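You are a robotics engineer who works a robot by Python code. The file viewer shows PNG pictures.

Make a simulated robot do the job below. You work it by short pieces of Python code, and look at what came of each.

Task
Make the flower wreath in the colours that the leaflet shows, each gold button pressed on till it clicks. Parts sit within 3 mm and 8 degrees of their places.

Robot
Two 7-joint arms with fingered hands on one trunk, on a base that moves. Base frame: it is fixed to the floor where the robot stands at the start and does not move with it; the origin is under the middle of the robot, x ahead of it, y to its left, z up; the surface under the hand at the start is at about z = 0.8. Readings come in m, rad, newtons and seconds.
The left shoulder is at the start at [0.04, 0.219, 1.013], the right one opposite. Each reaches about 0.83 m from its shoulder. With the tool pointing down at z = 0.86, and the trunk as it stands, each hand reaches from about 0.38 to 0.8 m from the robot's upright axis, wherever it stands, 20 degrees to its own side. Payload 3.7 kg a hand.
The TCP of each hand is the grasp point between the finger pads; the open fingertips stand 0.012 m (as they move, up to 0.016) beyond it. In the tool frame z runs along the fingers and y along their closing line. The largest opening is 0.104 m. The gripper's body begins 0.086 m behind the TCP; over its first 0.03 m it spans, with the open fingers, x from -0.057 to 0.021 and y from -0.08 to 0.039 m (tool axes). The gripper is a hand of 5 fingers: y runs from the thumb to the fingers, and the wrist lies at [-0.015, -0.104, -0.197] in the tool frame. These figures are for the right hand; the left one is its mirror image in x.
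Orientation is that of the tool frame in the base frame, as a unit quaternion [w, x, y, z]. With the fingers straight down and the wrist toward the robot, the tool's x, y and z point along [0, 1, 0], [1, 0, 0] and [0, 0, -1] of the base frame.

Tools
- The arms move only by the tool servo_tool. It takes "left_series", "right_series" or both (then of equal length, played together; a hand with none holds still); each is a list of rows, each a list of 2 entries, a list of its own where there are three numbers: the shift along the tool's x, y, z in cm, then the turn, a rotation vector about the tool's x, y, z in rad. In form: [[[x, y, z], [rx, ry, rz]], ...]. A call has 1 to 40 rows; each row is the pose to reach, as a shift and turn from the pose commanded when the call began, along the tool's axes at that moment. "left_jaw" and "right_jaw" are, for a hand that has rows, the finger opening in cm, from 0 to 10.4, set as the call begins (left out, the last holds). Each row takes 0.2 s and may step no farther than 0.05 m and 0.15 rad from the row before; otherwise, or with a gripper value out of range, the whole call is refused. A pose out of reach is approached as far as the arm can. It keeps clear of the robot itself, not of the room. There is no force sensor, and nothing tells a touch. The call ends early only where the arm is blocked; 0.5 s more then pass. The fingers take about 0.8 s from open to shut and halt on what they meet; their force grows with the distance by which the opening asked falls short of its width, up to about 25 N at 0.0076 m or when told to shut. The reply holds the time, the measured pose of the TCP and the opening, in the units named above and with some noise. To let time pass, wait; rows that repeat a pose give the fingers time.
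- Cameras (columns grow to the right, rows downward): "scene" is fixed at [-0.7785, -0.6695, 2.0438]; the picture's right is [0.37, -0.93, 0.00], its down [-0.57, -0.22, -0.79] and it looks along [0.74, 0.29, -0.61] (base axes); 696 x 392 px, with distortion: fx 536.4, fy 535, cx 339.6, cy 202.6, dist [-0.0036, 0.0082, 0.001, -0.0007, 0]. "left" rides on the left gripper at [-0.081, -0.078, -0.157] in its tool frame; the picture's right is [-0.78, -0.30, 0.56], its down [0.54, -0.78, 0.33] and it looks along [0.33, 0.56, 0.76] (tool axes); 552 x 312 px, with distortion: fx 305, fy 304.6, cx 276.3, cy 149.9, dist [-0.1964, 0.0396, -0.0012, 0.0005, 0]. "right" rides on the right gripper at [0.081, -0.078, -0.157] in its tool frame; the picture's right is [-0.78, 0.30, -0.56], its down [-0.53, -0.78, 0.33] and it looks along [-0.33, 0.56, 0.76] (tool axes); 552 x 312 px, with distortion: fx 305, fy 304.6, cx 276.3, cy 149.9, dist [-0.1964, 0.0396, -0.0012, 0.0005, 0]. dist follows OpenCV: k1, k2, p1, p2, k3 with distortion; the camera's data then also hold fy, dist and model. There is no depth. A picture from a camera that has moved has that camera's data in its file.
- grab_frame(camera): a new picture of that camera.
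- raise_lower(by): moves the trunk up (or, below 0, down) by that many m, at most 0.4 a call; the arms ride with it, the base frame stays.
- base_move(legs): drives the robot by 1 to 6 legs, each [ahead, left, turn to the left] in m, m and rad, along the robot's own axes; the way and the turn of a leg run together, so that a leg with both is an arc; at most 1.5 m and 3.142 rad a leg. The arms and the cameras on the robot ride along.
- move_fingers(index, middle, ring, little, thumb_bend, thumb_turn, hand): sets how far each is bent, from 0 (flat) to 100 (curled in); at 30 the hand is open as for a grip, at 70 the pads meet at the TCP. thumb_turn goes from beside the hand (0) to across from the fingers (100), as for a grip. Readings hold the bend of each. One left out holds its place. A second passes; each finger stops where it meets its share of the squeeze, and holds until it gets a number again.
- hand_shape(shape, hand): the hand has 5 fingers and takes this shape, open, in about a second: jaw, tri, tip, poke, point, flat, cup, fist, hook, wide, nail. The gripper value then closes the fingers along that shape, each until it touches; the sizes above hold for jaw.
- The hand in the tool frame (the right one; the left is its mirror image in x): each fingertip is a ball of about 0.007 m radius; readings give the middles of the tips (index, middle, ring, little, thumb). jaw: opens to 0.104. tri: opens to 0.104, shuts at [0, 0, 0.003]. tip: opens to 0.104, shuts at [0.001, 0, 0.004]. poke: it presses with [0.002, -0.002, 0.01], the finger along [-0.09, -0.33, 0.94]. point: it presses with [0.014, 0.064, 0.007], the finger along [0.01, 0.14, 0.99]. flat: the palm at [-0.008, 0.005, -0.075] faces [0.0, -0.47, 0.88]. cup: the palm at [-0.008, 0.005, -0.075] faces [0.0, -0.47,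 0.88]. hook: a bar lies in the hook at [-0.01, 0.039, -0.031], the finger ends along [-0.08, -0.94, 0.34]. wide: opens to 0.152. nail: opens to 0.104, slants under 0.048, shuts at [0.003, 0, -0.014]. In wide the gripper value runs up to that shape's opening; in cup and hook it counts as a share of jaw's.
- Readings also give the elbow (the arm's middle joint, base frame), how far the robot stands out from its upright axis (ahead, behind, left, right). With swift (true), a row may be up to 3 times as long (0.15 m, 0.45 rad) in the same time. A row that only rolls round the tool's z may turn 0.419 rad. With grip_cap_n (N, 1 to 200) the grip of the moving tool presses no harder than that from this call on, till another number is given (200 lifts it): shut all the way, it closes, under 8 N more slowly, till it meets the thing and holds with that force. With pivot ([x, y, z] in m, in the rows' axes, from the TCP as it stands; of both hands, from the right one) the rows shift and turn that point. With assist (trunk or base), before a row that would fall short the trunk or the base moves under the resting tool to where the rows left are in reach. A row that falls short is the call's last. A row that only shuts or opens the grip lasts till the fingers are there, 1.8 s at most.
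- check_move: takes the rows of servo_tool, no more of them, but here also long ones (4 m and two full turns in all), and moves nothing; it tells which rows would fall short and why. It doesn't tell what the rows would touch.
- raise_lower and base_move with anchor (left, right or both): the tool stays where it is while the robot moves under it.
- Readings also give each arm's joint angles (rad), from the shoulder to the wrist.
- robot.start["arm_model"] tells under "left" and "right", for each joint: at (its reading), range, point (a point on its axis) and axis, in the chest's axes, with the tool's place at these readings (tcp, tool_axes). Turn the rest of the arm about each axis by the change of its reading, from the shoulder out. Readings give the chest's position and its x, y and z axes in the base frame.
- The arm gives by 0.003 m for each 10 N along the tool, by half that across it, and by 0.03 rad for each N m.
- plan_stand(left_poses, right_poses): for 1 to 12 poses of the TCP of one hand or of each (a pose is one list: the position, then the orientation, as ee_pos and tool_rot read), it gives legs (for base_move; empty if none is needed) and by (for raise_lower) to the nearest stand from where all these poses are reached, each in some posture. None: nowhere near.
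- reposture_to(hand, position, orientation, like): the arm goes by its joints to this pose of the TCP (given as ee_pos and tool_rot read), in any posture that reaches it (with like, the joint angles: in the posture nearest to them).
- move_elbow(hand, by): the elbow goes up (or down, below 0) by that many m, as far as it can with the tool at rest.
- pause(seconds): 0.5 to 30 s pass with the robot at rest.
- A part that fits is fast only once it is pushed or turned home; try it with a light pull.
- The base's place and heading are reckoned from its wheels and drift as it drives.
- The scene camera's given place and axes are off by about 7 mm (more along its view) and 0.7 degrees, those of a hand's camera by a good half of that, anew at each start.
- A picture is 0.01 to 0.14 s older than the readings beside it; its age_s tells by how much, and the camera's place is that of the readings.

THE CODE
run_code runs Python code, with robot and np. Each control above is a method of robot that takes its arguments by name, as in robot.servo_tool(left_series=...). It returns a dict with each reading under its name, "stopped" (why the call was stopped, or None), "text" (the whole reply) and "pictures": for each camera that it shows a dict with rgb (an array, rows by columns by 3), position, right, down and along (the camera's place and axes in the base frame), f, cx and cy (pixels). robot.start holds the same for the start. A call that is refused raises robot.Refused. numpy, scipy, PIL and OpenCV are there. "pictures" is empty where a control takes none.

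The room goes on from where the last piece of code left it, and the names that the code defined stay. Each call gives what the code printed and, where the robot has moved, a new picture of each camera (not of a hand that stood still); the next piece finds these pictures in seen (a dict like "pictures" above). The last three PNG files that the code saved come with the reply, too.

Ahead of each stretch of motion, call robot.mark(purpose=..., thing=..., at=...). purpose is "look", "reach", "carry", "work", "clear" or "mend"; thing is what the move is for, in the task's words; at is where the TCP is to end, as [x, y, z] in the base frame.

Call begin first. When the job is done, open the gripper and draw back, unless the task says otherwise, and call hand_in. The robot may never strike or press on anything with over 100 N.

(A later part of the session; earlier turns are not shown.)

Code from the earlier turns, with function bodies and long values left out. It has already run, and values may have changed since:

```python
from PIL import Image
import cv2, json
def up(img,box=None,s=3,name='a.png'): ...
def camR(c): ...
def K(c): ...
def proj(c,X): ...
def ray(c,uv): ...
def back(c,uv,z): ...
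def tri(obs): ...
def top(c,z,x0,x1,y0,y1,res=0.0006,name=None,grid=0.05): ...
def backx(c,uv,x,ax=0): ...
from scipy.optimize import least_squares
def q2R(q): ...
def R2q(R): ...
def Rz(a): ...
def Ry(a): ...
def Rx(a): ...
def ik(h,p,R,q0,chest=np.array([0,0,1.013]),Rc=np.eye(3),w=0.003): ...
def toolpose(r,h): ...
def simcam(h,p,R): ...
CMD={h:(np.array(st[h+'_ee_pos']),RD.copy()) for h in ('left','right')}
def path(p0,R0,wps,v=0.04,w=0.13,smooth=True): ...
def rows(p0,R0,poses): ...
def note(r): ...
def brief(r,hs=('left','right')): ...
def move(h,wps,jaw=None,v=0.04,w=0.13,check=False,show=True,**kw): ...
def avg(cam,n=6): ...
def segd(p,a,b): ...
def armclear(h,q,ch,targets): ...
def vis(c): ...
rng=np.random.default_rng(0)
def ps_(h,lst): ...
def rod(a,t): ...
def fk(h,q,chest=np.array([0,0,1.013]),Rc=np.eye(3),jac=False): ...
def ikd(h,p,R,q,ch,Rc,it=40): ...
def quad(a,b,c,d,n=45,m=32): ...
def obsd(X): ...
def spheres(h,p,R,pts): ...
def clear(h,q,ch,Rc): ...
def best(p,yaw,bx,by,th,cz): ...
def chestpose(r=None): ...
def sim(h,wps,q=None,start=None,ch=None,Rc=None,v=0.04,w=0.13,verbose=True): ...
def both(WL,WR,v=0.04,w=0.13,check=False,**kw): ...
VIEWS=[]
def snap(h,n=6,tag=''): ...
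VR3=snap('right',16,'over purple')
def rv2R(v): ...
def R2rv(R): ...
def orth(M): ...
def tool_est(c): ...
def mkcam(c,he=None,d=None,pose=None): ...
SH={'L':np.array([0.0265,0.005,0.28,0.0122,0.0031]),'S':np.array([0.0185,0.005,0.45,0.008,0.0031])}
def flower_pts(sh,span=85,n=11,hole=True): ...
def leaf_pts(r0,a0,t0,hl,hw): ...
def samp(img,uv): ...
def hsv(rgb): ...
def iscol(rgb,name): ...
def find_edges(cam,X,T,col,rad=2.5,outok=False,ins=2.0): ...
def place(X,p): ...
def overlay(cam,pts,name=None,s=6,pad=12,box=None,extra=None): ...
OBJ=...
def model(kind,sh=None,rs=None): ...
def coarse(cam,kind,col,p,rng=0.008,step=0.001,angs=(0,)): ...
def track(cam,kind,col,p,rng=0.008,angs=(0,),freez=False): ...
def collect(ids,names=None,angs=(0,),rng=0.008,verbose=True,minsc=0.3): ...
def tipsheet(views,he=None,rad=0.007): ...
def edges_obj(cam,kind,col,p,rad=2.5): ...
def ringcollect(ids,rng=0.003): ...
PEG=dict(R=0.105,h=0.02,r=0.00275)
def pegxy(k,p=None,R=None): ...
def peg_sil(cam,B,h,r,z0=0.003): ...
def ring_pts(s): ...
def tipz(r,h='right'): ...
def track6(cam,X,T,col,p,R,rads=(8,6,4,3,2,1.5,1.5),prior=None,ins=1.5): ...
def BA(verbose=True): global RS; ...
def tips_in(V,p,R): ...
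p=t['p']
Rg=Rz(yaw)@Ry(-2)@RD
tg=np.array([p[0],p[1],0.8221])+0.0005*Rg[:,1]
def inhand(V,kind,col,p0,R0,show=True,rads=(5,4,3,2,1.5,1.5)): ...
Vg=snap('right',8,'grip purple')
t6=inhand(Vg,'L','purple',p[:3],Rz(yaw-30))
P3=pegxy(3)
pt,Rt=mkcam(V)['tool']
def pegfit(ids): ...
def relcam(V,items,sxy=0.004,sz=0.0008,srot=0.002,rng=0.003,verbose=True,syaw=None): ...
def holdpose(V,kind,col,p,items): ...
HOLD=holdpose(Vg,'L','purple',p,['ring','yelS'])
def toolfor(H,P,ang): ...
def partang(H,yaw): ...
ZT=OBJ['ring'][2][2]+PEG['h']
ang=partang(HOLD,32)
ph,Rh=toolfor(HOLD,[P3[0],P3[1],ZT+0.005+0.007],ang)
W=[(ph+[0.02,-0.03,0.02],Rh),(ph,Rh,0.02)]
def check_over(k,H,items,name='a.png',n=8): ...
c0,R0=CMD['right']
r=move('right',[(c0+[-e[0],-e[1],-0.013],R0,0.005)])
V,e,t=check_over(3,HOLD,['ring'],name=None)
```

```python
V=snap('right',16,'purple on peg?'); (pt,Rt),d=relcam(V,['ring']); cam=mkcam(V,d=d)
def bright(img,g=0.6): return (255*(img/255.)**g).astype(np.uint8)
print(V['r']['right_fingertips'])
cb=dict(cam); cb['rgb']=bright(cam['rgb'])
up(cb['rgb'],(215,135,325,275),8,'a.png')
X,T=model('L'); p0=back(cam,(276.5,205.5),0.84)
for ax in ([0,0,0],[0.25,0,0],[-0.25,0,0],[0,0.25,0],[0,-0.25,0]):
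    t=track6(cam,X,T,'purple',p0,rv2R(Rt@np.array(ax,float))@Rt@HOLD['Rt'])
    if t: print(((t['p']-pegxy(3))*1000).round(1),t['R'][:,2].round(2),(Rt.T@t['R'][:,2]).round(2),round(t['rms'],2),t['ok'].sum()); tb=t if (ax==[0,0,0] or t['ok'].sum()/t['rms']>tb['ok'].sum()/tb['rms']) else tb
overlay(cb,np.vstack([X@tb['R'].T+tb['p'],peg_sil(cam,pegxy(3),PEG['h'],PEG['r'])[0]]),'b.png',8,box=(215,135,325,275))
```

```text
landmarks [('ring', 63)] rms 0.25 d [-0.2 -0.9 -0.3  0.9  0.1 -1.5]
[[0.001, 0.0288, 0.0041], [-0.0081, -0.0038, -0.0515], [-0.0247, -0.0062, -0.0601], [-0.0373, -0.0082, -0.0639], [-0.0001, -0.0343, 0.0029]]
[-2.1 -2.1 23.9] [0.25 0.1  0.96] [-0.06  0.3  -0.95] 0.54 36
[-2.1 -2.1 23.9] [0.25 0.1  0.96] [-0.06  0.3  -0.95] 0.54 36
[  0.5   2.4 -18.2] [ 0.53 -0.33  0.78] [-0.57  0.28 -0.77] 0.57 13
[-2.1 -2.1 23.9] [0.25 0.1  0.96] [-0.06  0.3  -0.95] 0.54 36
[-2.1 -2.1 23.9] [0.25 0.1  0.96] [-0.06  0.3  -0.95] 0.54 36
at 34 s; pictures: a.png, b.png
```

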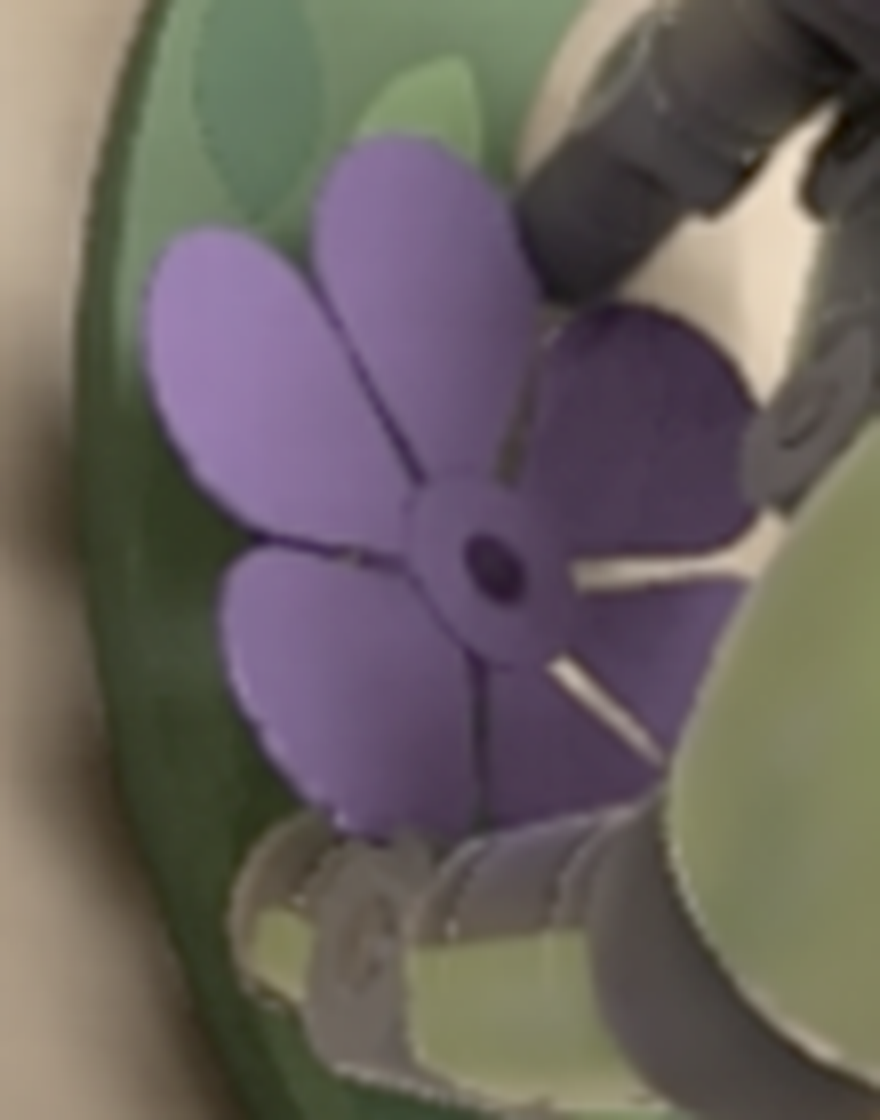

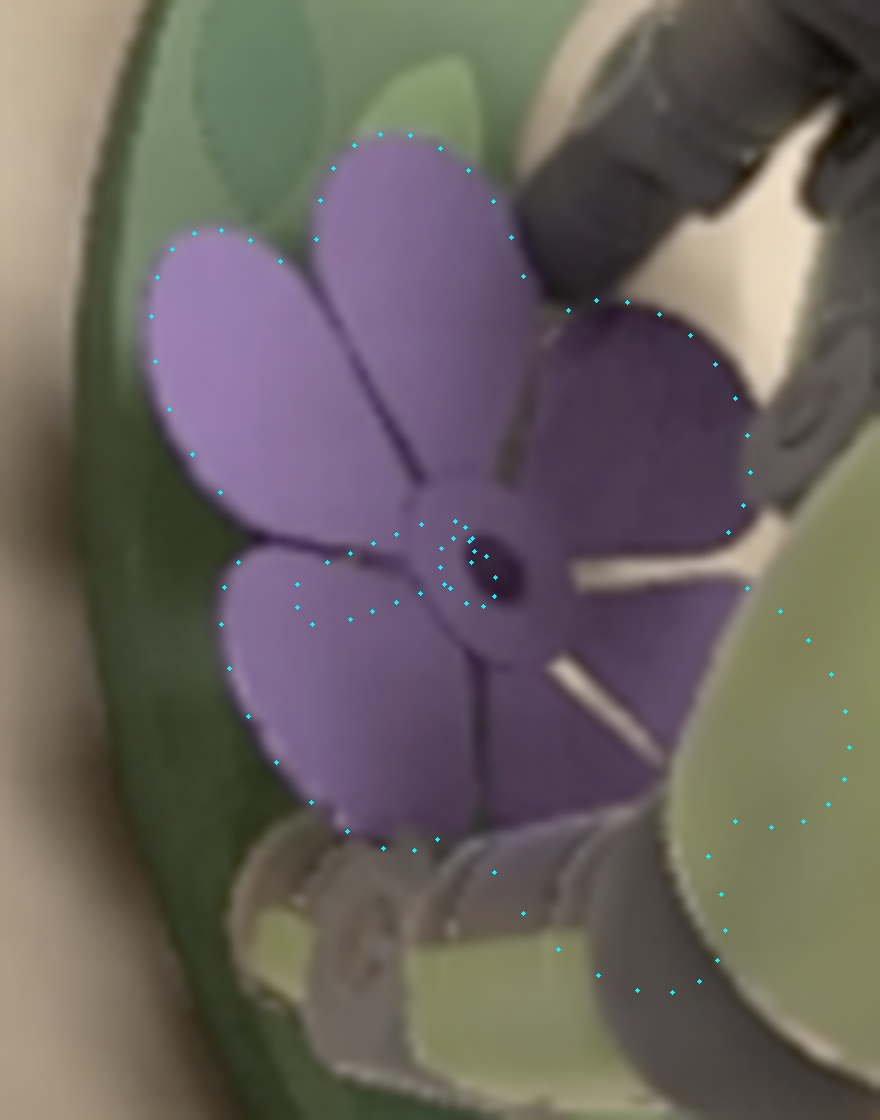

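```python
def flower_full(sh,hole=True):
    """arcs + straight sides + hole; sh=(Lc,zc,al,rp,rh,w0)"""
    Lc,zc,al,rp,rh,w0=sh; X,T=flower_pts(sh[:5],hole=False)
    u=np.array([np.cos(al),0,np.sin(al)]); v=np.array([0,1,0.]); C=np.array([Lc,0,zc]); s0=(0.009-Lc)/np.cos(al)
    Xs=[];Ts=[]
    for sg in (1,-1):
        B=np.array([s0,w0]); dB=np.linalg.norm(B); a=np.arctan2(B[1],B[0])-np.arccos(rp/dB); Tp=rp*np.array([np.cos(a),np.sin(a)])
        for f in (0.25,0.45,0.65):
            q=B+(Tp-B)*f; d=(B-Tp)/np.linalg.norm(B-Tp)
            Xs.append(C+q[0]*u+sg*q[1]*v); Ts.append(sg*(d[0]*u+sg*d[1]*v))
    Xs=np.array(Xs);Ts=np.array(Ts)
    X=np.vstack([X]+[Xs@Rz(60*k).T for k in range(6)]); T=np.vstack([T]+[Ts@Rz(60*k).T for k in range(6)])
    b=np.linspace(0,2*np.pi,16,endpoint=False)
    return np.vstack([X,rh*np.c_[np.cos(b),np.sin(b),0*b]]),np.vstack([T,-np.c_[-np.sin(b),np.cos(b),0*b]])
Xf,Tf=flower_full(np.r_[SH['L'][:4],0.0034,0.0035])
# manual points in this picture: hole centre and hub rim
hc=np.array([215+494/8-.5,135+570/8-.5])
ok,e,n=find_edges(cam,X@tb['R'].T+tb['p'],T@tb['R'].T,'purple',2,ins=1.5); ok[66:]=False
def f(x):
    p_=tb['p']+x[:3]; R_=rv2R(x[3:])@tb['R']
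    return np.r_[((proj(cam,X[ok]@R_.T+p_)-e[ok])*n[ok]).sum(1),4*(proj(cam,p_)-hc)]
s=least_squares(f,np.zeros(6),x_scale=[1e-3]*3+[.03]*3); p_=tb['p']+s.x[:3]; R_=rv2R(s.x[3:])@tb['R']
print(((p_-pegxy(3))*1000).round(1),R_[:,2].round(2),np.sqrt(np.mean(s.fun**2)),'hole bottom',((p_-0.005*R_[:,2]-pegxy(3))*1000).round(1),tips_in(V,p_,R_))
b=np.linspace(0,2*np.pi,24,endpoint=False); hubc=0.009*np.c_[np.cos(b),np.sin(b),0*b]
overlay(cb,np.vstack([np.vstack([Xf,hubc])@R_.T+p_]),'a.png',8,box=(215,135,325,275))
c6=mkcam(VR3,d=VR3['d']); c6['rgb']=bright(c6['rgb']); overlay(c6,place(np.vstack([Xf,hubc]),OBJ['purple'][2]),'b.png',10)
```

```text
[-2.6 -2.5 26.6] [0.24 0.15 0.96] 1.3876964837728083 hole bottom [-3.8 -3.3 21.8] [(0.0328, 34.1, 0.0084), (0.0275, 27.0, -0.0104)]
at 34 s; pictures: a.png, b.png
```

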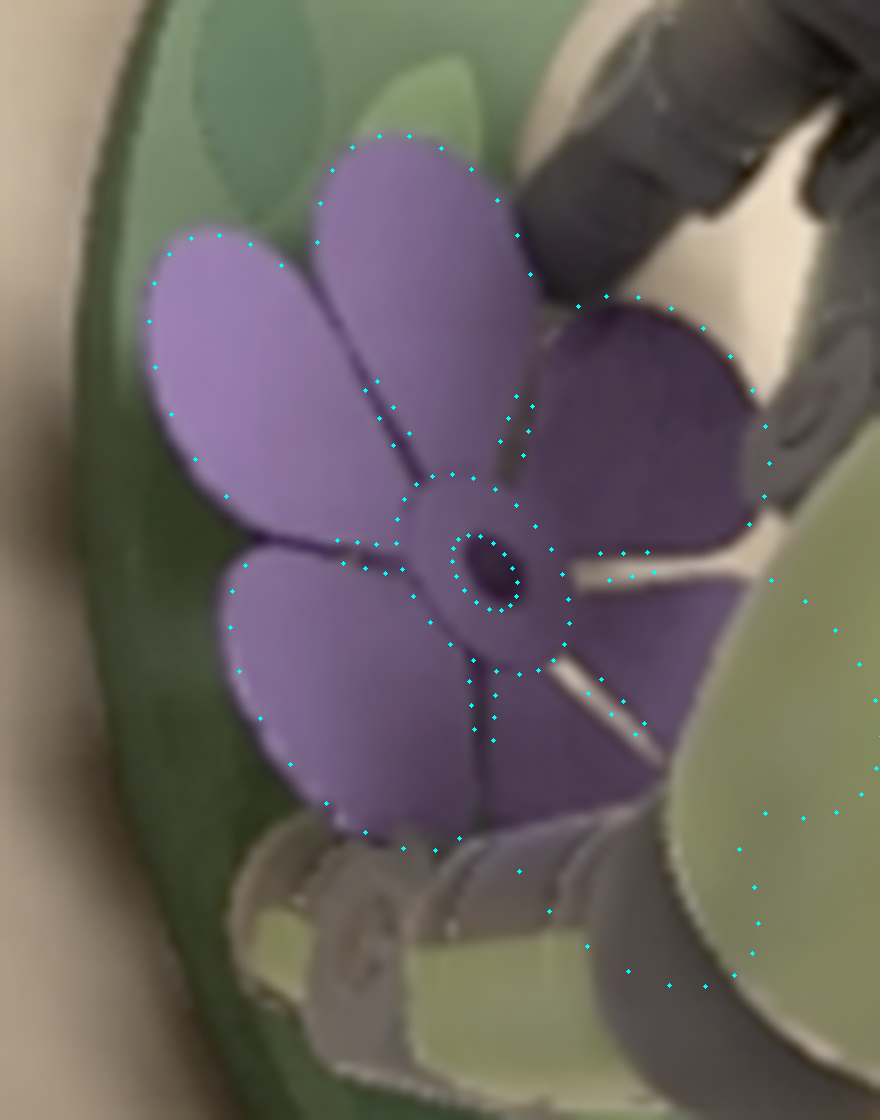

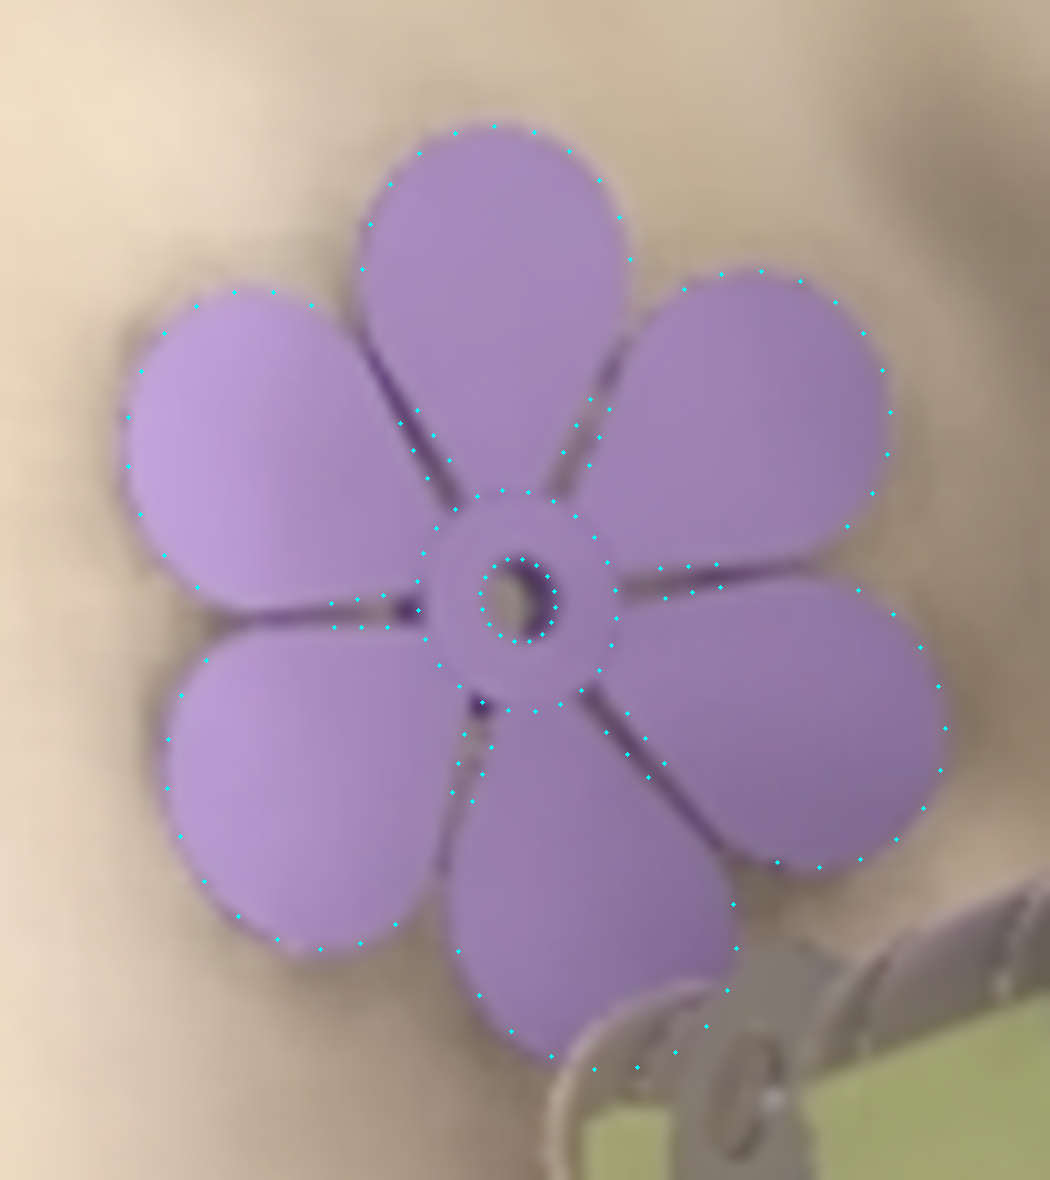

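```python
def flex(Xm,Tm,da,r0=0.009):
    Xo=Xm.copy(); To=Tm.copy(); idx=np.r_[np.repeat(np.arange(6),11),np.repeat(np.arange(6),6),-np.ones(len(Xm)-102,int)]
    for k in range(6):
        m=idx==k; c=Rz(60*k)@np.array([r0,0,0]); Rk=rv2R(-da[k]*(Rz(60*k)@np.array([0,1.,0])))
        Xo[m]=(Xm[m]-c)@Rk.T+c; To[m]=Tm[m]@Rk.T
    return Xo,To
def trackflex(cam,Xm,Tm,col,p,R,sflex=0.3,rads=(3,2.5,2,1.5,1.5),hc=None):
    da=np.zeros(6); p=np.array(p,float)
    for rad in rads:
        Xa,Ta=flex(Xm,Tm,da); ok,e,n=find_edges(cam,Xa@R.T+p,Ta@R.T,col,rad,ins=1.5,outok=True)
        ok[:66]=find_edges(cam,Xa@R.T+p,Ta@R.T,col,rad,ins=1.5)[0][:66]
        def f(x):
            Xa,_=flex(Xm,Tm,x[6:]); r=((proj(cam,Xa[ok]@(rv2R(x[3:6])@R).T+p+x[:3])-e[ok])*n[ok]).sum(1)
            return np.r_[r,x[6:]/sflex*0.3,x[:3]*20,(3*(proj(cam,p+x[:3])-hc) if hc is not None else [])]
        s=least_squares(f,np.r_[np.zeros(6),da],loss='soft_l1',f_scale=0.4,x_scale=[1e-3]*3+[.03]*9); p=p+s.x[:3]; R=rv2R(s.x[3:6])@R; da=s.x[6:]
    return dict(p=p,R=R,da=da,ok=ok,e=e,rms=np.sqrt(np.mean(s.fun[:ok.sum()]**2)))
for sf in (0.3,0.001):
    t=trackflex(cb,Xf,Tf,'purple',p_,R_,sf,hc=hc)
    print(((t['p']-pegxy(3))*1000).round(1),t['R'][:,2].round(2),np.degrees(t['da']).round(1),t['rms'],t['ok'].sum())
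    overlay(cb,np.vstack([flex(Xf,Tf,t['da'])[0],hubc])@t['R'].T+t['p'],'a.png' if sf>0.1 else 'b.png',8,box=(215,135,325,275))
```

```text
[-2.4 -2.5 27.2] [0.19 0.18 0.97] [-10.5  -1.    2.6   1.7 -12.8 -17.5] 0.5513873266636065 86
[-2.4 -2.5 26.7] [0.22 0.16 0.96] [-0. -0.  0. -0. -0. -0.] 0.6740762276043987 75
at 34 s; pictures: a.png, b.png
```

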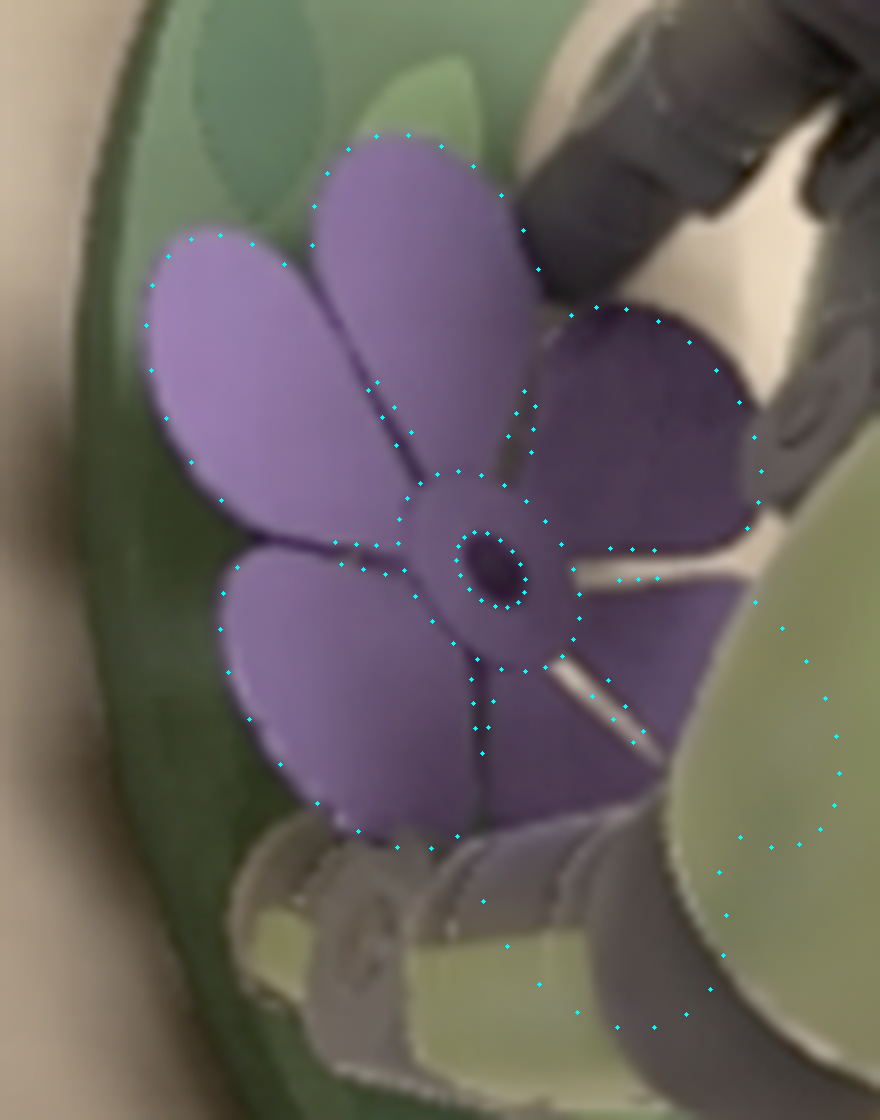

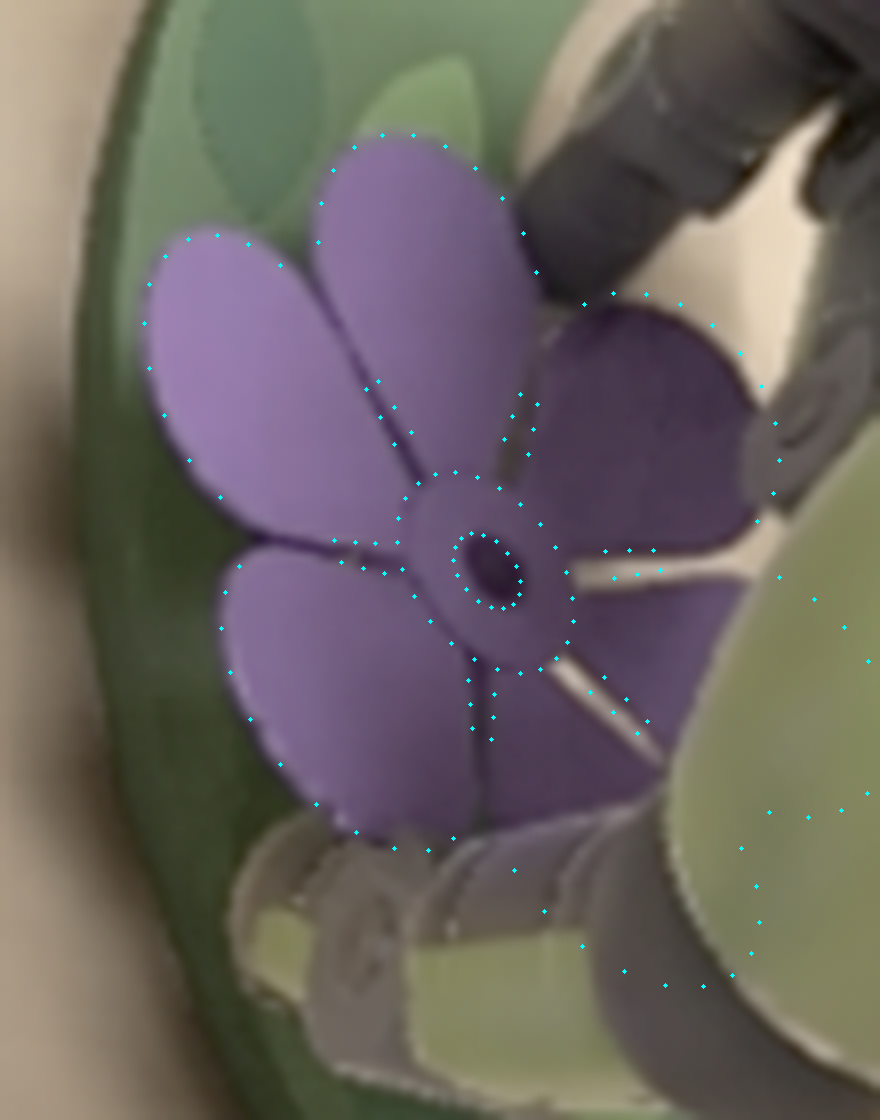

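```python
for v_ in VIEWS[11:]: print(v_['id'],v_['tag'])
from scipy.ndimage import map_coordinates
def camb(V,g=0.6):
    c=mkcam(V,d=V.get('d')); c['rgb']=bright(c['rgb'],g); return c
def edges_full(cam,Xw,Tw,col,rad):
    ok,e,n=find_edges(cam,Xw,Tw,col,rad,ins=1.5,outok=True); ok[:66]=find_edges(cam,Xw[:66],Tw[:66],col,rad,ins=1.5)[0]
    Nw=np.cross(Tw,[0,0,1.]); v=cam['position']-Xw; v/=np.linalg.norm(v,axis=1)[:,None]
    return ok,e,n
_ic=iscol
def iscol(rgb,name):
    if name=='purple':
        H=hsv(rgb); return (H[...,0]>250)&(H[...,0]<305)&(H[...,1]>.12)
    return _ic(rgb,name)
tags={v_['id']:v_ for v_ in VIEWS}
items=[]
for i in (6,11,13): items.append([camb(VIEWS[i]),OBJ['purple'][2][:3].copy(),Rz(5),True])
v1=[v_ for v_ in VIEWS if v_['tag']=='grip purple']
c1=camb(v1[0]); t=track6(c1,X,T,'purple',back(c1,(279,193.5),0.82),rv2R(0.2*v1[0]['cmd'][1][:,0])@Rz(5)); items.append([c1,t['p'],t['R'],False])
vl=[v_ for v_ in VIEWS if v_['tag']=='lifted purple'][0]; c2=camb(vl); pt,Rt=c2['tool']; items.append([c2,pt+Rt@HOLD['pt'],Rt@HOLD['Rt'],True])
items.append([cb,p_,R_,False])
sh=np.r_[SH['L'][:4],0.0034,0.0037]; sh[1]=0.004
for rad in (2.5,2,1.5,1.5,1.2):
    Xf,Tf=flower_full(sh); E=[edges_full(c,Xf@R.T+p,Tf@R.T,'purple',rad) for c,p,R,_ in items]
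    def f(x):
        Xm=flower_full(x[:6])[0]; out=[]
        for j,((c,p,R,lev),(ok,e,n)) in enumerate(zip(items,E)):
            d=x[6+6*j:12+6*j]; out.append(((proj(c,Xm[ok]@(rv2R(d[3:])@R).T+p+d[:3])-e[ok])*n[ok]).sum(1))
            out.append(d[3:5]*(1000 if lev else 0)); out.append(d[2:3]*(3000 if j==0 else 0))
        return np.concatenate(out)
    s=least_squares(f,np.r_[sh,np.zeros(6*len(items))],loss='soft_l1',f_scale=0.3,x_scale=np.r_[1e-3,1e-3,.03,1e-3,1e-3,1e-3,([1e-3]*3+[.03]*3)*len(items)])
    sh=s.x[:6]
    for j,it in enumerate(items): d=s.x[6+6*j:12+6*j]; it[1]=it[1]+d[:3]; it[2]=rv2R(d[3:])@it[2]
print(sh.round(4)); Xf,Tf=flower_full(sh); ims=[]
for (c,p,R,_),(ok,e,n) in zip(items,E):
    print(p.round(4),R[:,2].round(2),ok.sum(),np.sqrt(np.mean((((proj(c,Xf[ok]@R.T+p)-e[ok])*n[ok]).sum(1))**2)).round(2))
    u=proj(c,p).astype(int); ims.append(overlay(c,np.vstack([Xf,hubc])@R.T+p,None,7,box=(u[0]-52,u[1]-62,u[0]+42,u[1]+48)))
Image.fromarray(np.hstack(ims[3:])).save('a.png')
print(((items[-1][1]-pegxy(3))*1000).round(1))
pt,Rt=cb['tool']; print('as gripped',((pt+Rt@HOLD['pt']-pegxy(3))*1000).round(2))
```

```text
11 at purple
12 at purple2
13 at purple3
14 grip purple
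15 purple reopened
16 grip purple
17 purple reopened
18 grip purple
19 lifted purple
20 over peg3
21 over peg3
22 purple on peg?
[0.0259 0.0039 0.2372 0.0125 0.0032 0.0039]
[ 0.5608 -0.2226  0.8133] [ 0. -0.  1.] 113 0.29
[ 0.5607 -0.2226  0.8138] [ 0. -0.  1.] 94 0.27
[ 0.5608 -0.2225  0.8137] [ 0. -0.  1.] 93 0.25
[ 0.5657 -0.2193  0.8213] [-0.19 -0.07  0.98] 81 0.27
[ 0.5573 -0.2054  0.8623] [-0.  0.  1.] 91 0.47
[0.3784 0.0792 0.8447] [0.24 0.16 0.96] 81 0.36
[-3.2 -2.5 28.5]
as gripped [ 0.23 -0.33 19.46]
at 34 s; pictures: a.png
```

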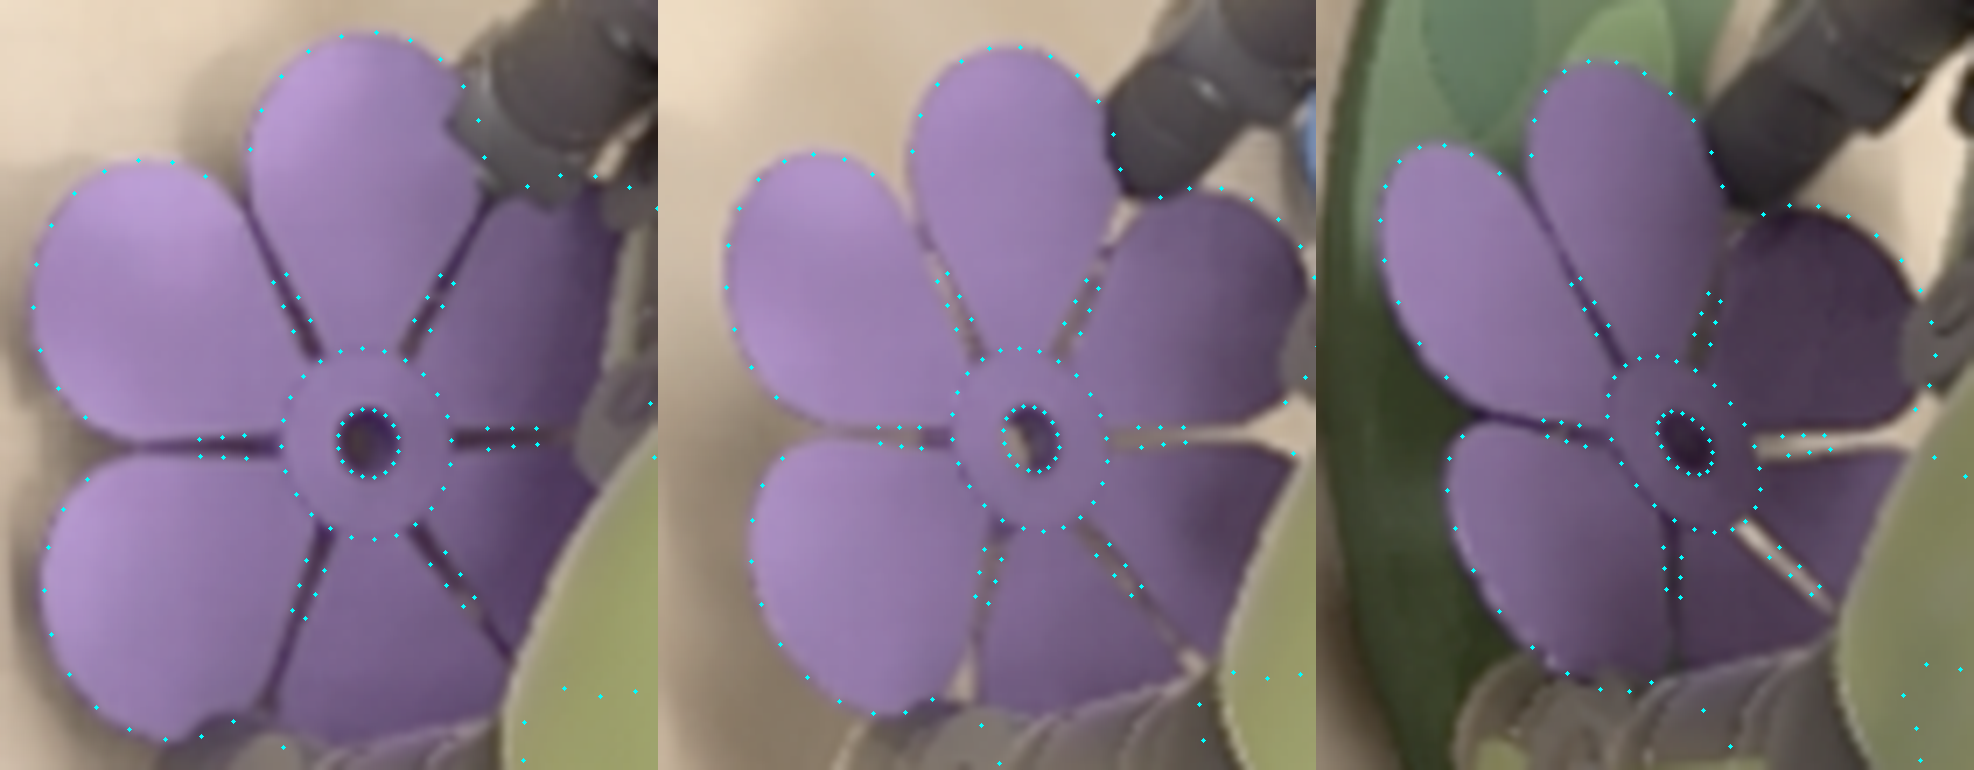

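```python
ims=[]
for i,k in ((6,5),(6,6),(11,5),(19,5),(20,2),(22,2),(22,4),(22,5)):
    c=mkcam(VIEWS[i],d=VIEWS[i].get('d')) if i!=19 else mkcam(VIEWS[19],d=relcam(VIEWS[19],['ring','yelS','blueA'])[1])
    B=pegxy(k); v=B[:2]-c['position'][:2]; v/=np.linalg.norm(v); s=np.array([v[1],-v[0],0])
    a=np.arange(-0.008,0.008,0.00005); z=np.arange(0.030,-0.008,-0.00005)
    G=B+a[None,:,None]*s+z[:,None,None]*np.array([0,0,1.]); uv=proj(c,G).astype(np.float32)
    im=cv2.remap(bright(c['rgb'],0.8),uv[...,0],uv[...,1],cv2.INTER_CUBIC)
    for aa in (-0.003,0,0.003):
        q=int((aa+0.008)/0.00005)
        for zz in range(0,760,40): cv2.circle(im,(q,zz),1,(0,255,255),-1)
    cv2.line(im,(0,int((0.03-PEG['h'])/0.00005)),(40,int((0.03-PEG['h'])/0.00005)),(255,0,0),1); cv2.line(im,(0,600),(40,600),(255,0,0),1)
    el=np.degrees(np.arctan2(np.linalg.norm(B[:2]-c['position'][:2]),c['position'][2]-B[2]-0.02)); cv2.putText(im,'%d p%d %d'%(i,k,el),(5,20),0,0.7,(255,255,255),2)
    ims.append(im[:,40:280])
Image.fromarray(np.hstack(ims)).save('a.png')
```

```text
landmarks [('ring', 52), ('yelS', 63), ('blueA', 26)] rms 0.25 d [-0.8 -0.   0.2  0.8  0.4  0.4]
at 34 s; pictures: a.png
```

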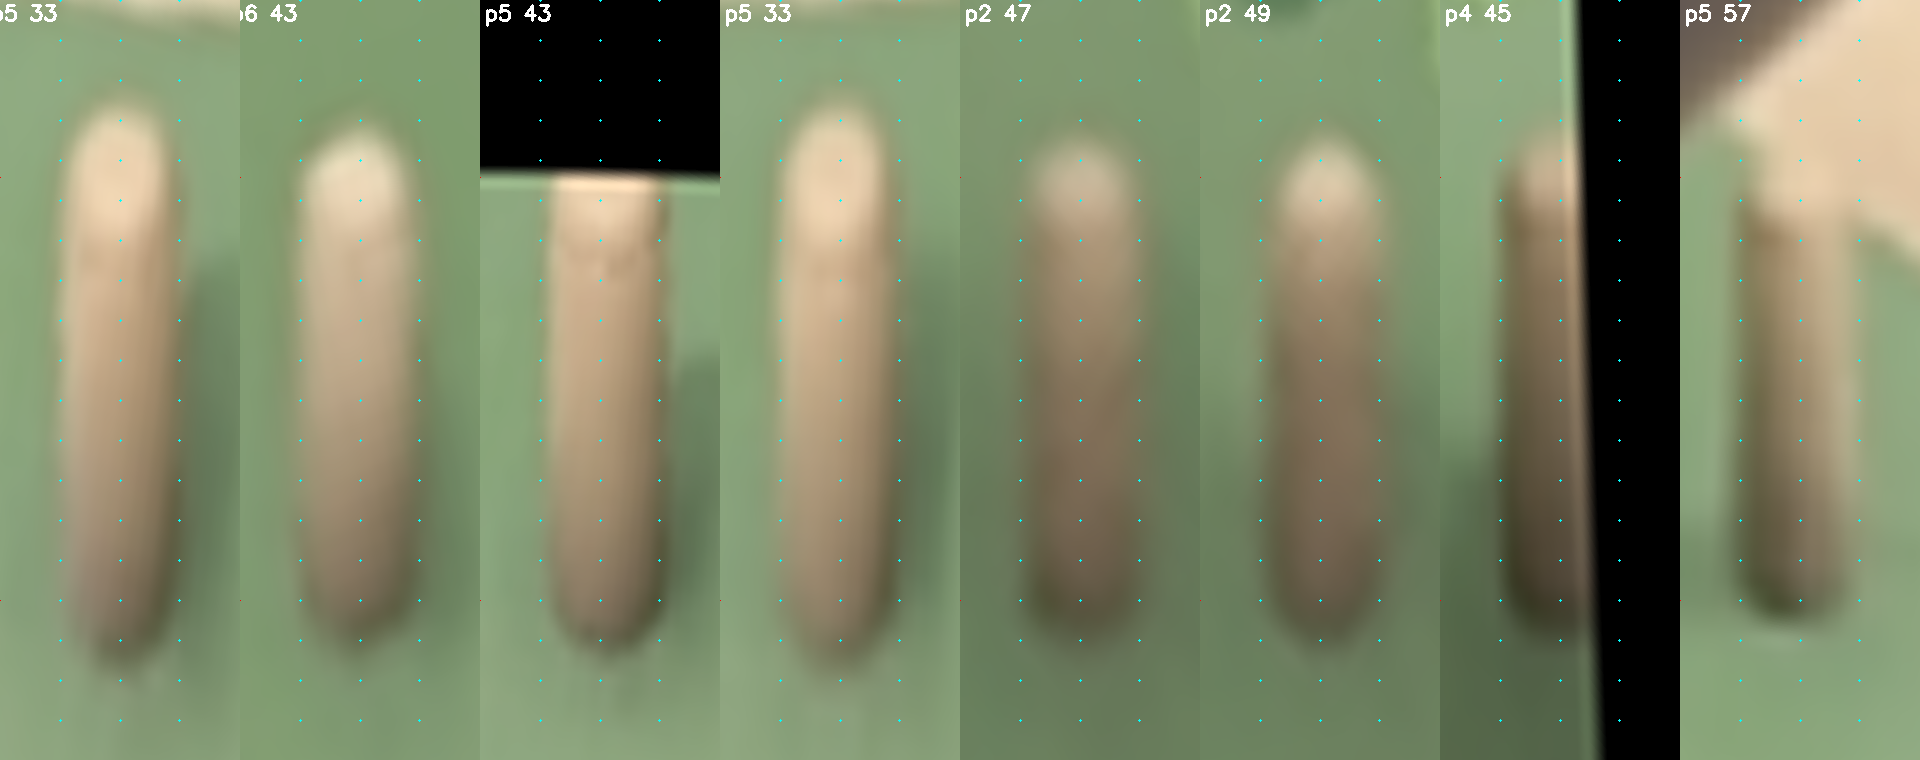

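```python
SHF={'L':sh.copy()}; TH=0.006
def modelF(kind): return flower_full(SHF[kind])
def trackF(cam,kind,col,p,R,rads=(3,2,1.5,1.2),prior=None):
    Xf,Tf=modelF(kind); p=np.array(p,float)
    for rad in rads:
        ok,e,n=edges_full(cam,Xf@R.T+p,Tf@R.T,col,rad)
        if rad>2.6: ok[66:]=False
        if ok.sum()<12: return None
        def f(x):
            r=((proj(cam,Xf[ok]@(rv2R(x[3:])@R).T+p+x[:3])-e[ok])*n[ok]).sum(1)
            return np.concatenate([r,x[:3]*20,x[3:]*0.5]+([prior(p+x[:3],rv2R(x[3:])@R)] if prior else []))
        s=least_squares(f,np.zeros(6),loss='soft_l1',f_scale=0.3,x_scale=[1e-3]*3+[.03]*3); p=p+s.x[:3]; R=rv2R(s.x[3:])@R
    return dict(p=p,R=R,ok=ok,e=e,n=n,rms=np.sqrt(np.mean(s.fun[:ok.sum()]**2)))
pf,Rf=items[-1][1],items[-1][2]; pt,Rt=cb['tool']
H2=dict(pt=Rt.T@(pf-pt),Rt=Rt.T@Rf,kind='L',col='purple')
ax=np.cross(Rf[:,2],[0,0,1.]); rot=ax/np.linalg.norm(ax)*np.arcsin(np.linalg.norm(ax)); print(np.degrees(rot))
Rl=rv2R(rot)@Rf; Rnew=Rl@H2['Rt'].T
hub=pegxy(3)+[-0.001,-0.001,PEG['h']+TH+0.0005]
pnew=hub-Rnew@H2['pt']
c0,R0=CMD['right']; pc=pnew+(c0-pt); Rcmd=Rnew@Rt.T@R0
# interpolate about the hub
W=[]
for s_ in np.linspace(0,1,6)[1:]:
    Ri=rv2R(rot*s_)@R0; hi=pf+(hub-pf)*s_; W.append((hi-rv2R(rot*s_)@Rt@H2['pt']+(c0-pt),Ri))
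sim('right',W)
robot.mark(purpose='mend',thing='purple large flower',at=W[-1][0].tolist())
r=move('right',W)
def look_hand(H,k,items,name='a.png',n=10,zprior=None):
    h=H.get('h','right'); V=snap(h,n,'peg%d'%k); (pt,Rt),d=relcam(V,items); cam=camb(V)
    p0=pt+Rt@H['pt']; R0=Rt@H['Rt']
    pr=(lambda p,R:np.r_[(p[2]-p0[2])/zprior]) if zprior else None
    t=trackF(cam,H['kind'],H['col'],p0,R0,rads=(5,3,2,1.5,1.2),prior=pr)
    if t is None: print('lost'); up(cam['rgb'],(200,120,350,290),6,name); return V,None
    print('  hub-peg',((t['p']-pegxy(k))*1000).round(2),'bottom',((t['p']-TH*t['R'][:,2]-pegxy(k))*1000).round(2),'rigid',((p0-pegxy(k))*1000).round(2),'axis',t['R'][:,2].round(3),'rms',round(t['rms'],2),t['ok'].sum(),'tips',tips_in(V,t['p'],t['R']))
    t['pt']=Rt.T@(t['p']-pt); t['Rt']=Rt.T@t['R']; t['tool']=(pt,Rt)
    u=proj(cam,t['p']).astype(int); box=(u[0]-55,u[1]-65,u[0]+55,u[1]+60)
    a=overlay(cam,np.vstack([modelF(H['kind'])[0]@t['R'].T+t['p'],peg_sil(cam,pegxy(k),PEG['h'],0.003)[0]]),None,7,box=box)
    b=np.array(Image.fromarray(cam['rgb']).crop(box).resize(a.shape[1::-1],Image.LANCZOS))
    if name: Image.fromarray(np.hstack([a,b])).save(name)
    return V,t
V,t=look_hand(H2,3,['ring'])
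```

```text
[  9.11961259 -13.99953739   0.        ]
right err 0.0 {'leaf': 0.129, 'wall': 0.467, 'box': 0.515, 'body': 0.061, 'table': 0.088, 'cam': 0.059} q [ 0.86  0.36 -1.51  2.11  0.03 -1.27  1.16] elbow [ 0.271 -0.309  0.968]
t 35.6 stopped None base [-0.0015, 0.001, 0.003] chest [-0.0001, 0.0028, 1.1625]
  right [0.3833 0.0848 0.8456] err mm [-0.5  0.9  0.2] rot err [-0.008  0.003  0.   ] w 0.0161 elbow [0.2752, -0.3108, 0.9679] q [0.874, 0.353, -1.522, 2.11, 0.033, -1.29, 1.164]
  landmarks [('ring', 88)] rms 0.26 d [-0.7 -0.7 -0.7  0.   0.4 -0.9]
lost
at 36 s; pictures: scene, right, a.png
```

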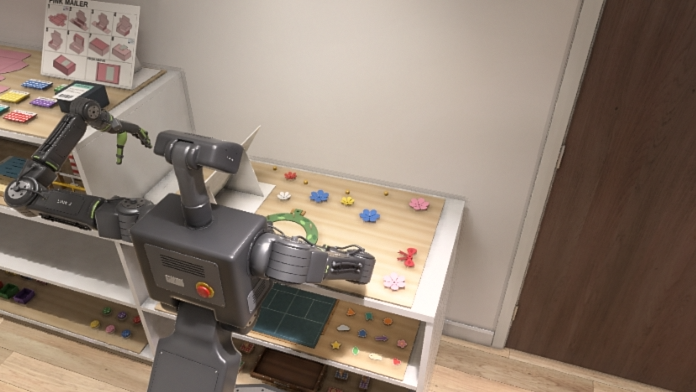

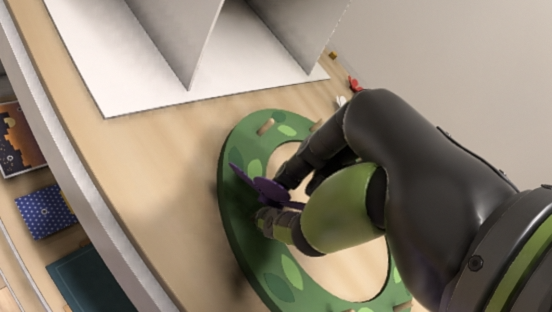

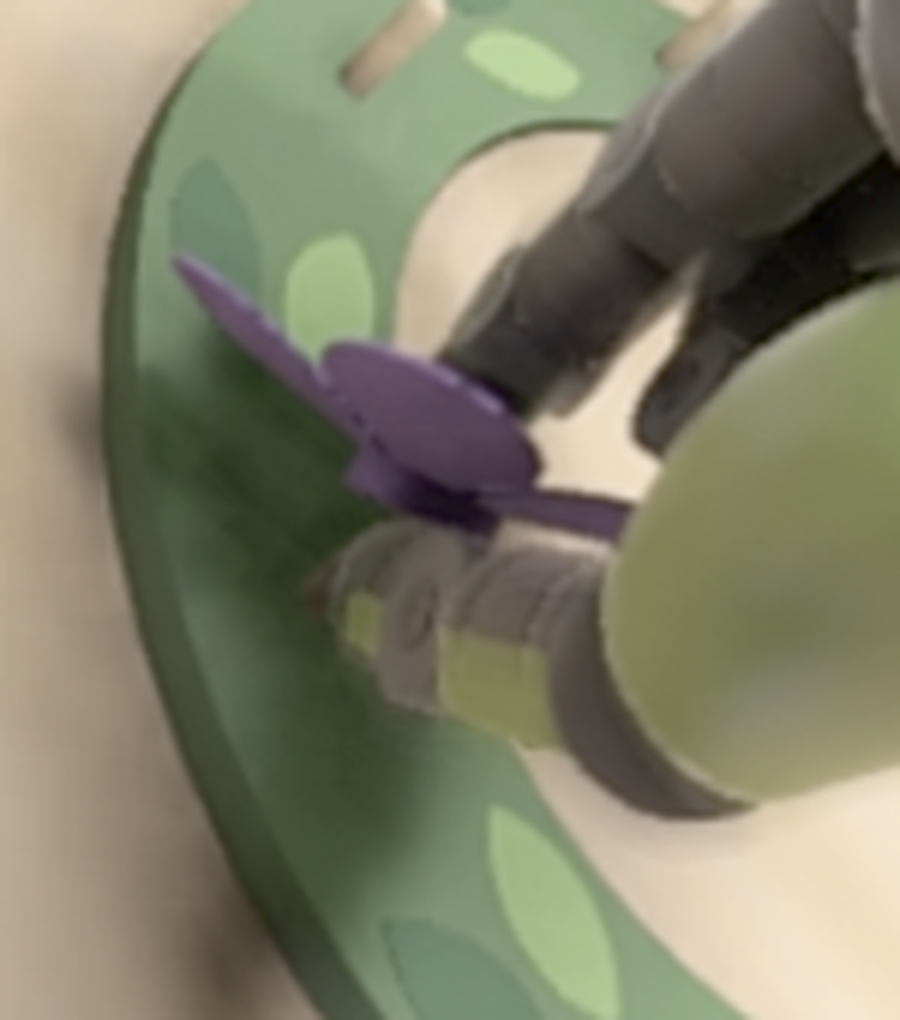

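```python
cam=camb(V); pt,Rt=cam['tool']; print(V['r']['right_fingertips']); tipsw=np.array(V['r']['right_fingertips'])[[0,4]]@Rt.T+pt; print(((tipsw-pegxy(3))*1000).round(1))
def petal_polys(sh,th=0.002):
    Lc,zc,al,rp,rh,w0=sh; u=np.array([np.cos(al),0,np.sin(al)]); v=np.array([0,1,0.]); nrm=np.array([-np.sin(al),0,np.cos(al)]); C=np.array([Lc,0,zc])
    a=np.radians(np.linspace(-115,115,16)); s0=(0.008-Lc)/np.cos(al)
    Pn=np.vstack([C+rp*(np.cos(a)[:,None]*u+np.sin(a)[:,None]*v),C+s0*u+w0*v,C+s0*u-w0*v]); Pn=np.vstack([Pn,Pn-th*nrm])
    b=np.linspace(0,2*np.pi,12,endpoint=False); hb=0.009*np.c_[np.cos(b),np.sin(b),0*b]
    return [Pn@Rz(60*k).T for k in range(6)]+[np.vstack([hb,hb-[0,0,TH]])]
PL=petal_polys(SHF['L'])
def render(cam,p,R,PL,S=2):
    m=np.zeros((312*S,552*S),np.uint8)
    for Q in PL:
        uv=(proj(cam,Q@R.T+p)+.5)*S-.5; cv2.fillConvexPoly(m,cv2.convexHull((uv*16).astype(np.int32)),255,cv2.LINE_AA,4)
    return cv2.resize(m,(552,312),interpolation=cv2.INTER_AREA)/255.
Hs=hsv(cam['rgb'].astype(float)); pm=((Hs[...,0]>260)&(Hs[...,0]<320)&(Hs[...,1]>0.2)); bg=((Hs[...,0]>15)&(Hs[...,0]<160)&(Hs[...,1]>0.12)); bg[:,301:]=False; bg[205:,255:]&=(Hs[205:,255:,2]>0.65)&(Hs[205:,255:,0]<45)
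from scipy.optimize import minimize
def cost(x):
    m=render(cam,pt+Rt@x[:3]*0.01,rv2R(x[3:6]*0.3)@rv2R(-0.9*Rt[:,0]*SG)@Rt@H2['Rt'],PL,1); return ((1-m)*pm).sum()+(m*bg).sum()
bst=None
for SG in (1,-1):
  for tr in range(4):
    x0=np.r_[0,0.,0,0,0,0]+rng.normal(0,0.3,6); s=minimize(cost,x0,method='Nelder-Mead',options=dict(maxfev=500,initial_simplex=x0+np.vstack([np.zeros(6),0.5*np.eye(6)])))
    if bst is None or s.fun<bst[0]: bst=(s.fun,pt+Rt@s.x[:3]*0.01,rv2R(s.x[3:6]*0.3)@rv2R(-0.9*Rt[:,0]*SG)@Rt@H2['Rt'])
print(bst[0],pm.sum(),((bst[1]-pegxy(3))*1000).round(1),bst[2][:,2].round(2),tips_in(V,bst[1],bst[2]))
allp=np.vstack(PL)@bst[2].T+bst[1]; print('lowest',allp[allp[:,2].argmin()].round(4))
overlay(cam,np.vstack([allp,tipsw,peg_sil(cam,pegxy(3),PEG['h'],0.003)[0]]),'a.png',8,box=(215,135,335,265))
```

```text
[[0.0, 0.0135, 0.0041], [-0.0073, -0.0044, -0.0468], [-0.0253, -0.0077, -0.055], [-0.0363, -0.008, -0.0623], [0.0001, -0.0194, 0.003]]
[[ 13.1   9.1  28.7]
 [-13.4  -8.3  19.5]]
91.83921568627451 729 [12.1  3.7 18.7] [0.57 0.45 0.69] [(0.0058, 55.9, 0.0111), (0.0203, 17.3, -0.0182)]
lowest [0.4107 0.1085 0.8116]
at 36 s; pictures: a.png
```

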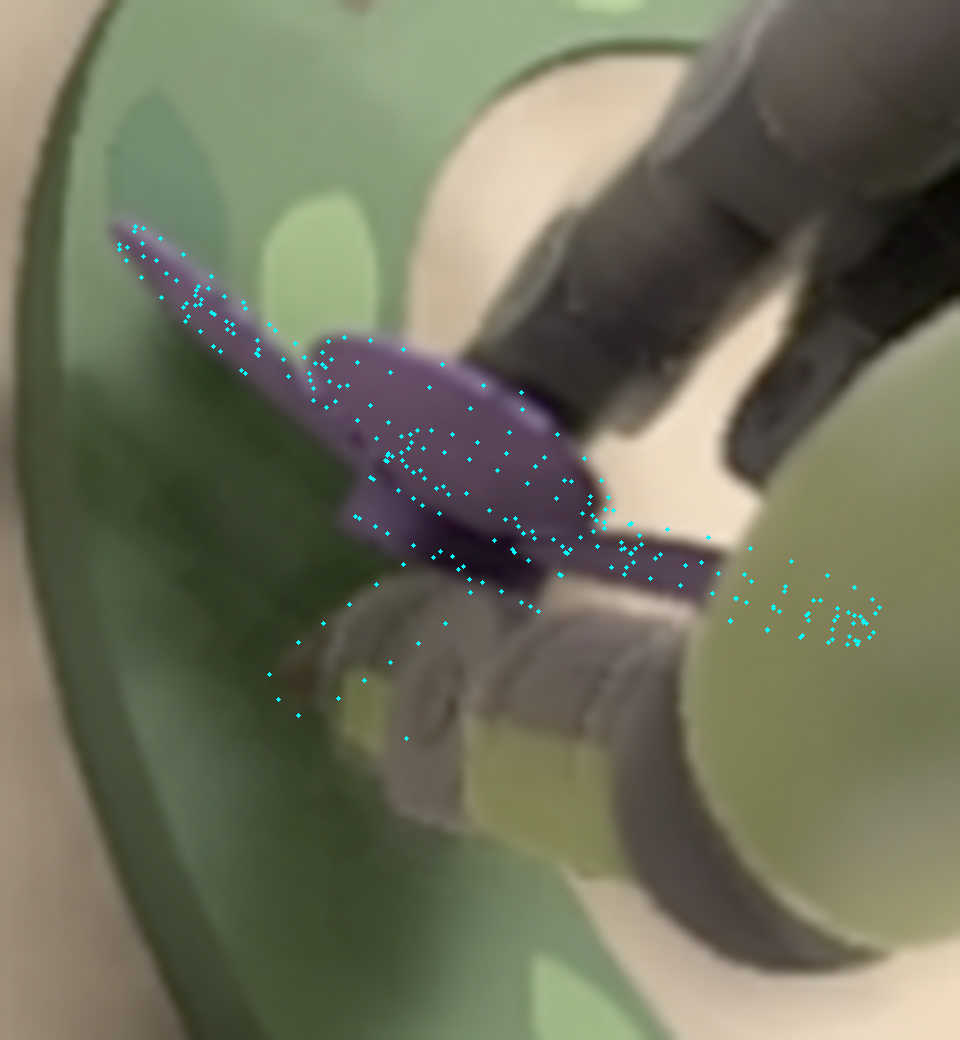

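```python
c0,R0=CMD['right']; dv=np.array([np.cos(np.radians(-38)),np.sin(np.radians(-38)),0])
W=[(c0+0.012*dv+[0,0,0.006],R0,0.007),(c0+0.035*dv+[0.004,0.004,0.010],R0,0.015),(c0+[0.078,-0.043,0.004],R0,0.02)]
robot.mark(purpose='mend',thing='purple large flower',at=W[-1][0].tolist())
r=move('right',W); print(r['right_fingertips'])
V=snap('right',8,'mend'); up(bright(V['rgb']),(150,90,400,312),5,'a.png')
```

```text
t 37.8 stopped None base [-0.0015, 0.001, 0.003] chest [0.0004, 0.0024, 1.1622]
  right [0.4623 0.0411 0.8489] err mm [ 0.5  0.2 -0.5] rot err [0.    0.003 0.002] w 0.0027 elbow [0.28, -0.3512, 1.002] q [0.969, 0.49, -1.45, 1.977, 0.204, -1.03, 1.077]
[[0.0011, 0.0068, 0.0039], [-0.0085, -0.0037, -0.0516], [-0.025, -0.0067, -0.0593], [-0.0369, -0.0077, -0.065], [0.0013, -0.0121, 0.0032]]
at 38 s; pictures: scene, right, a.png
```

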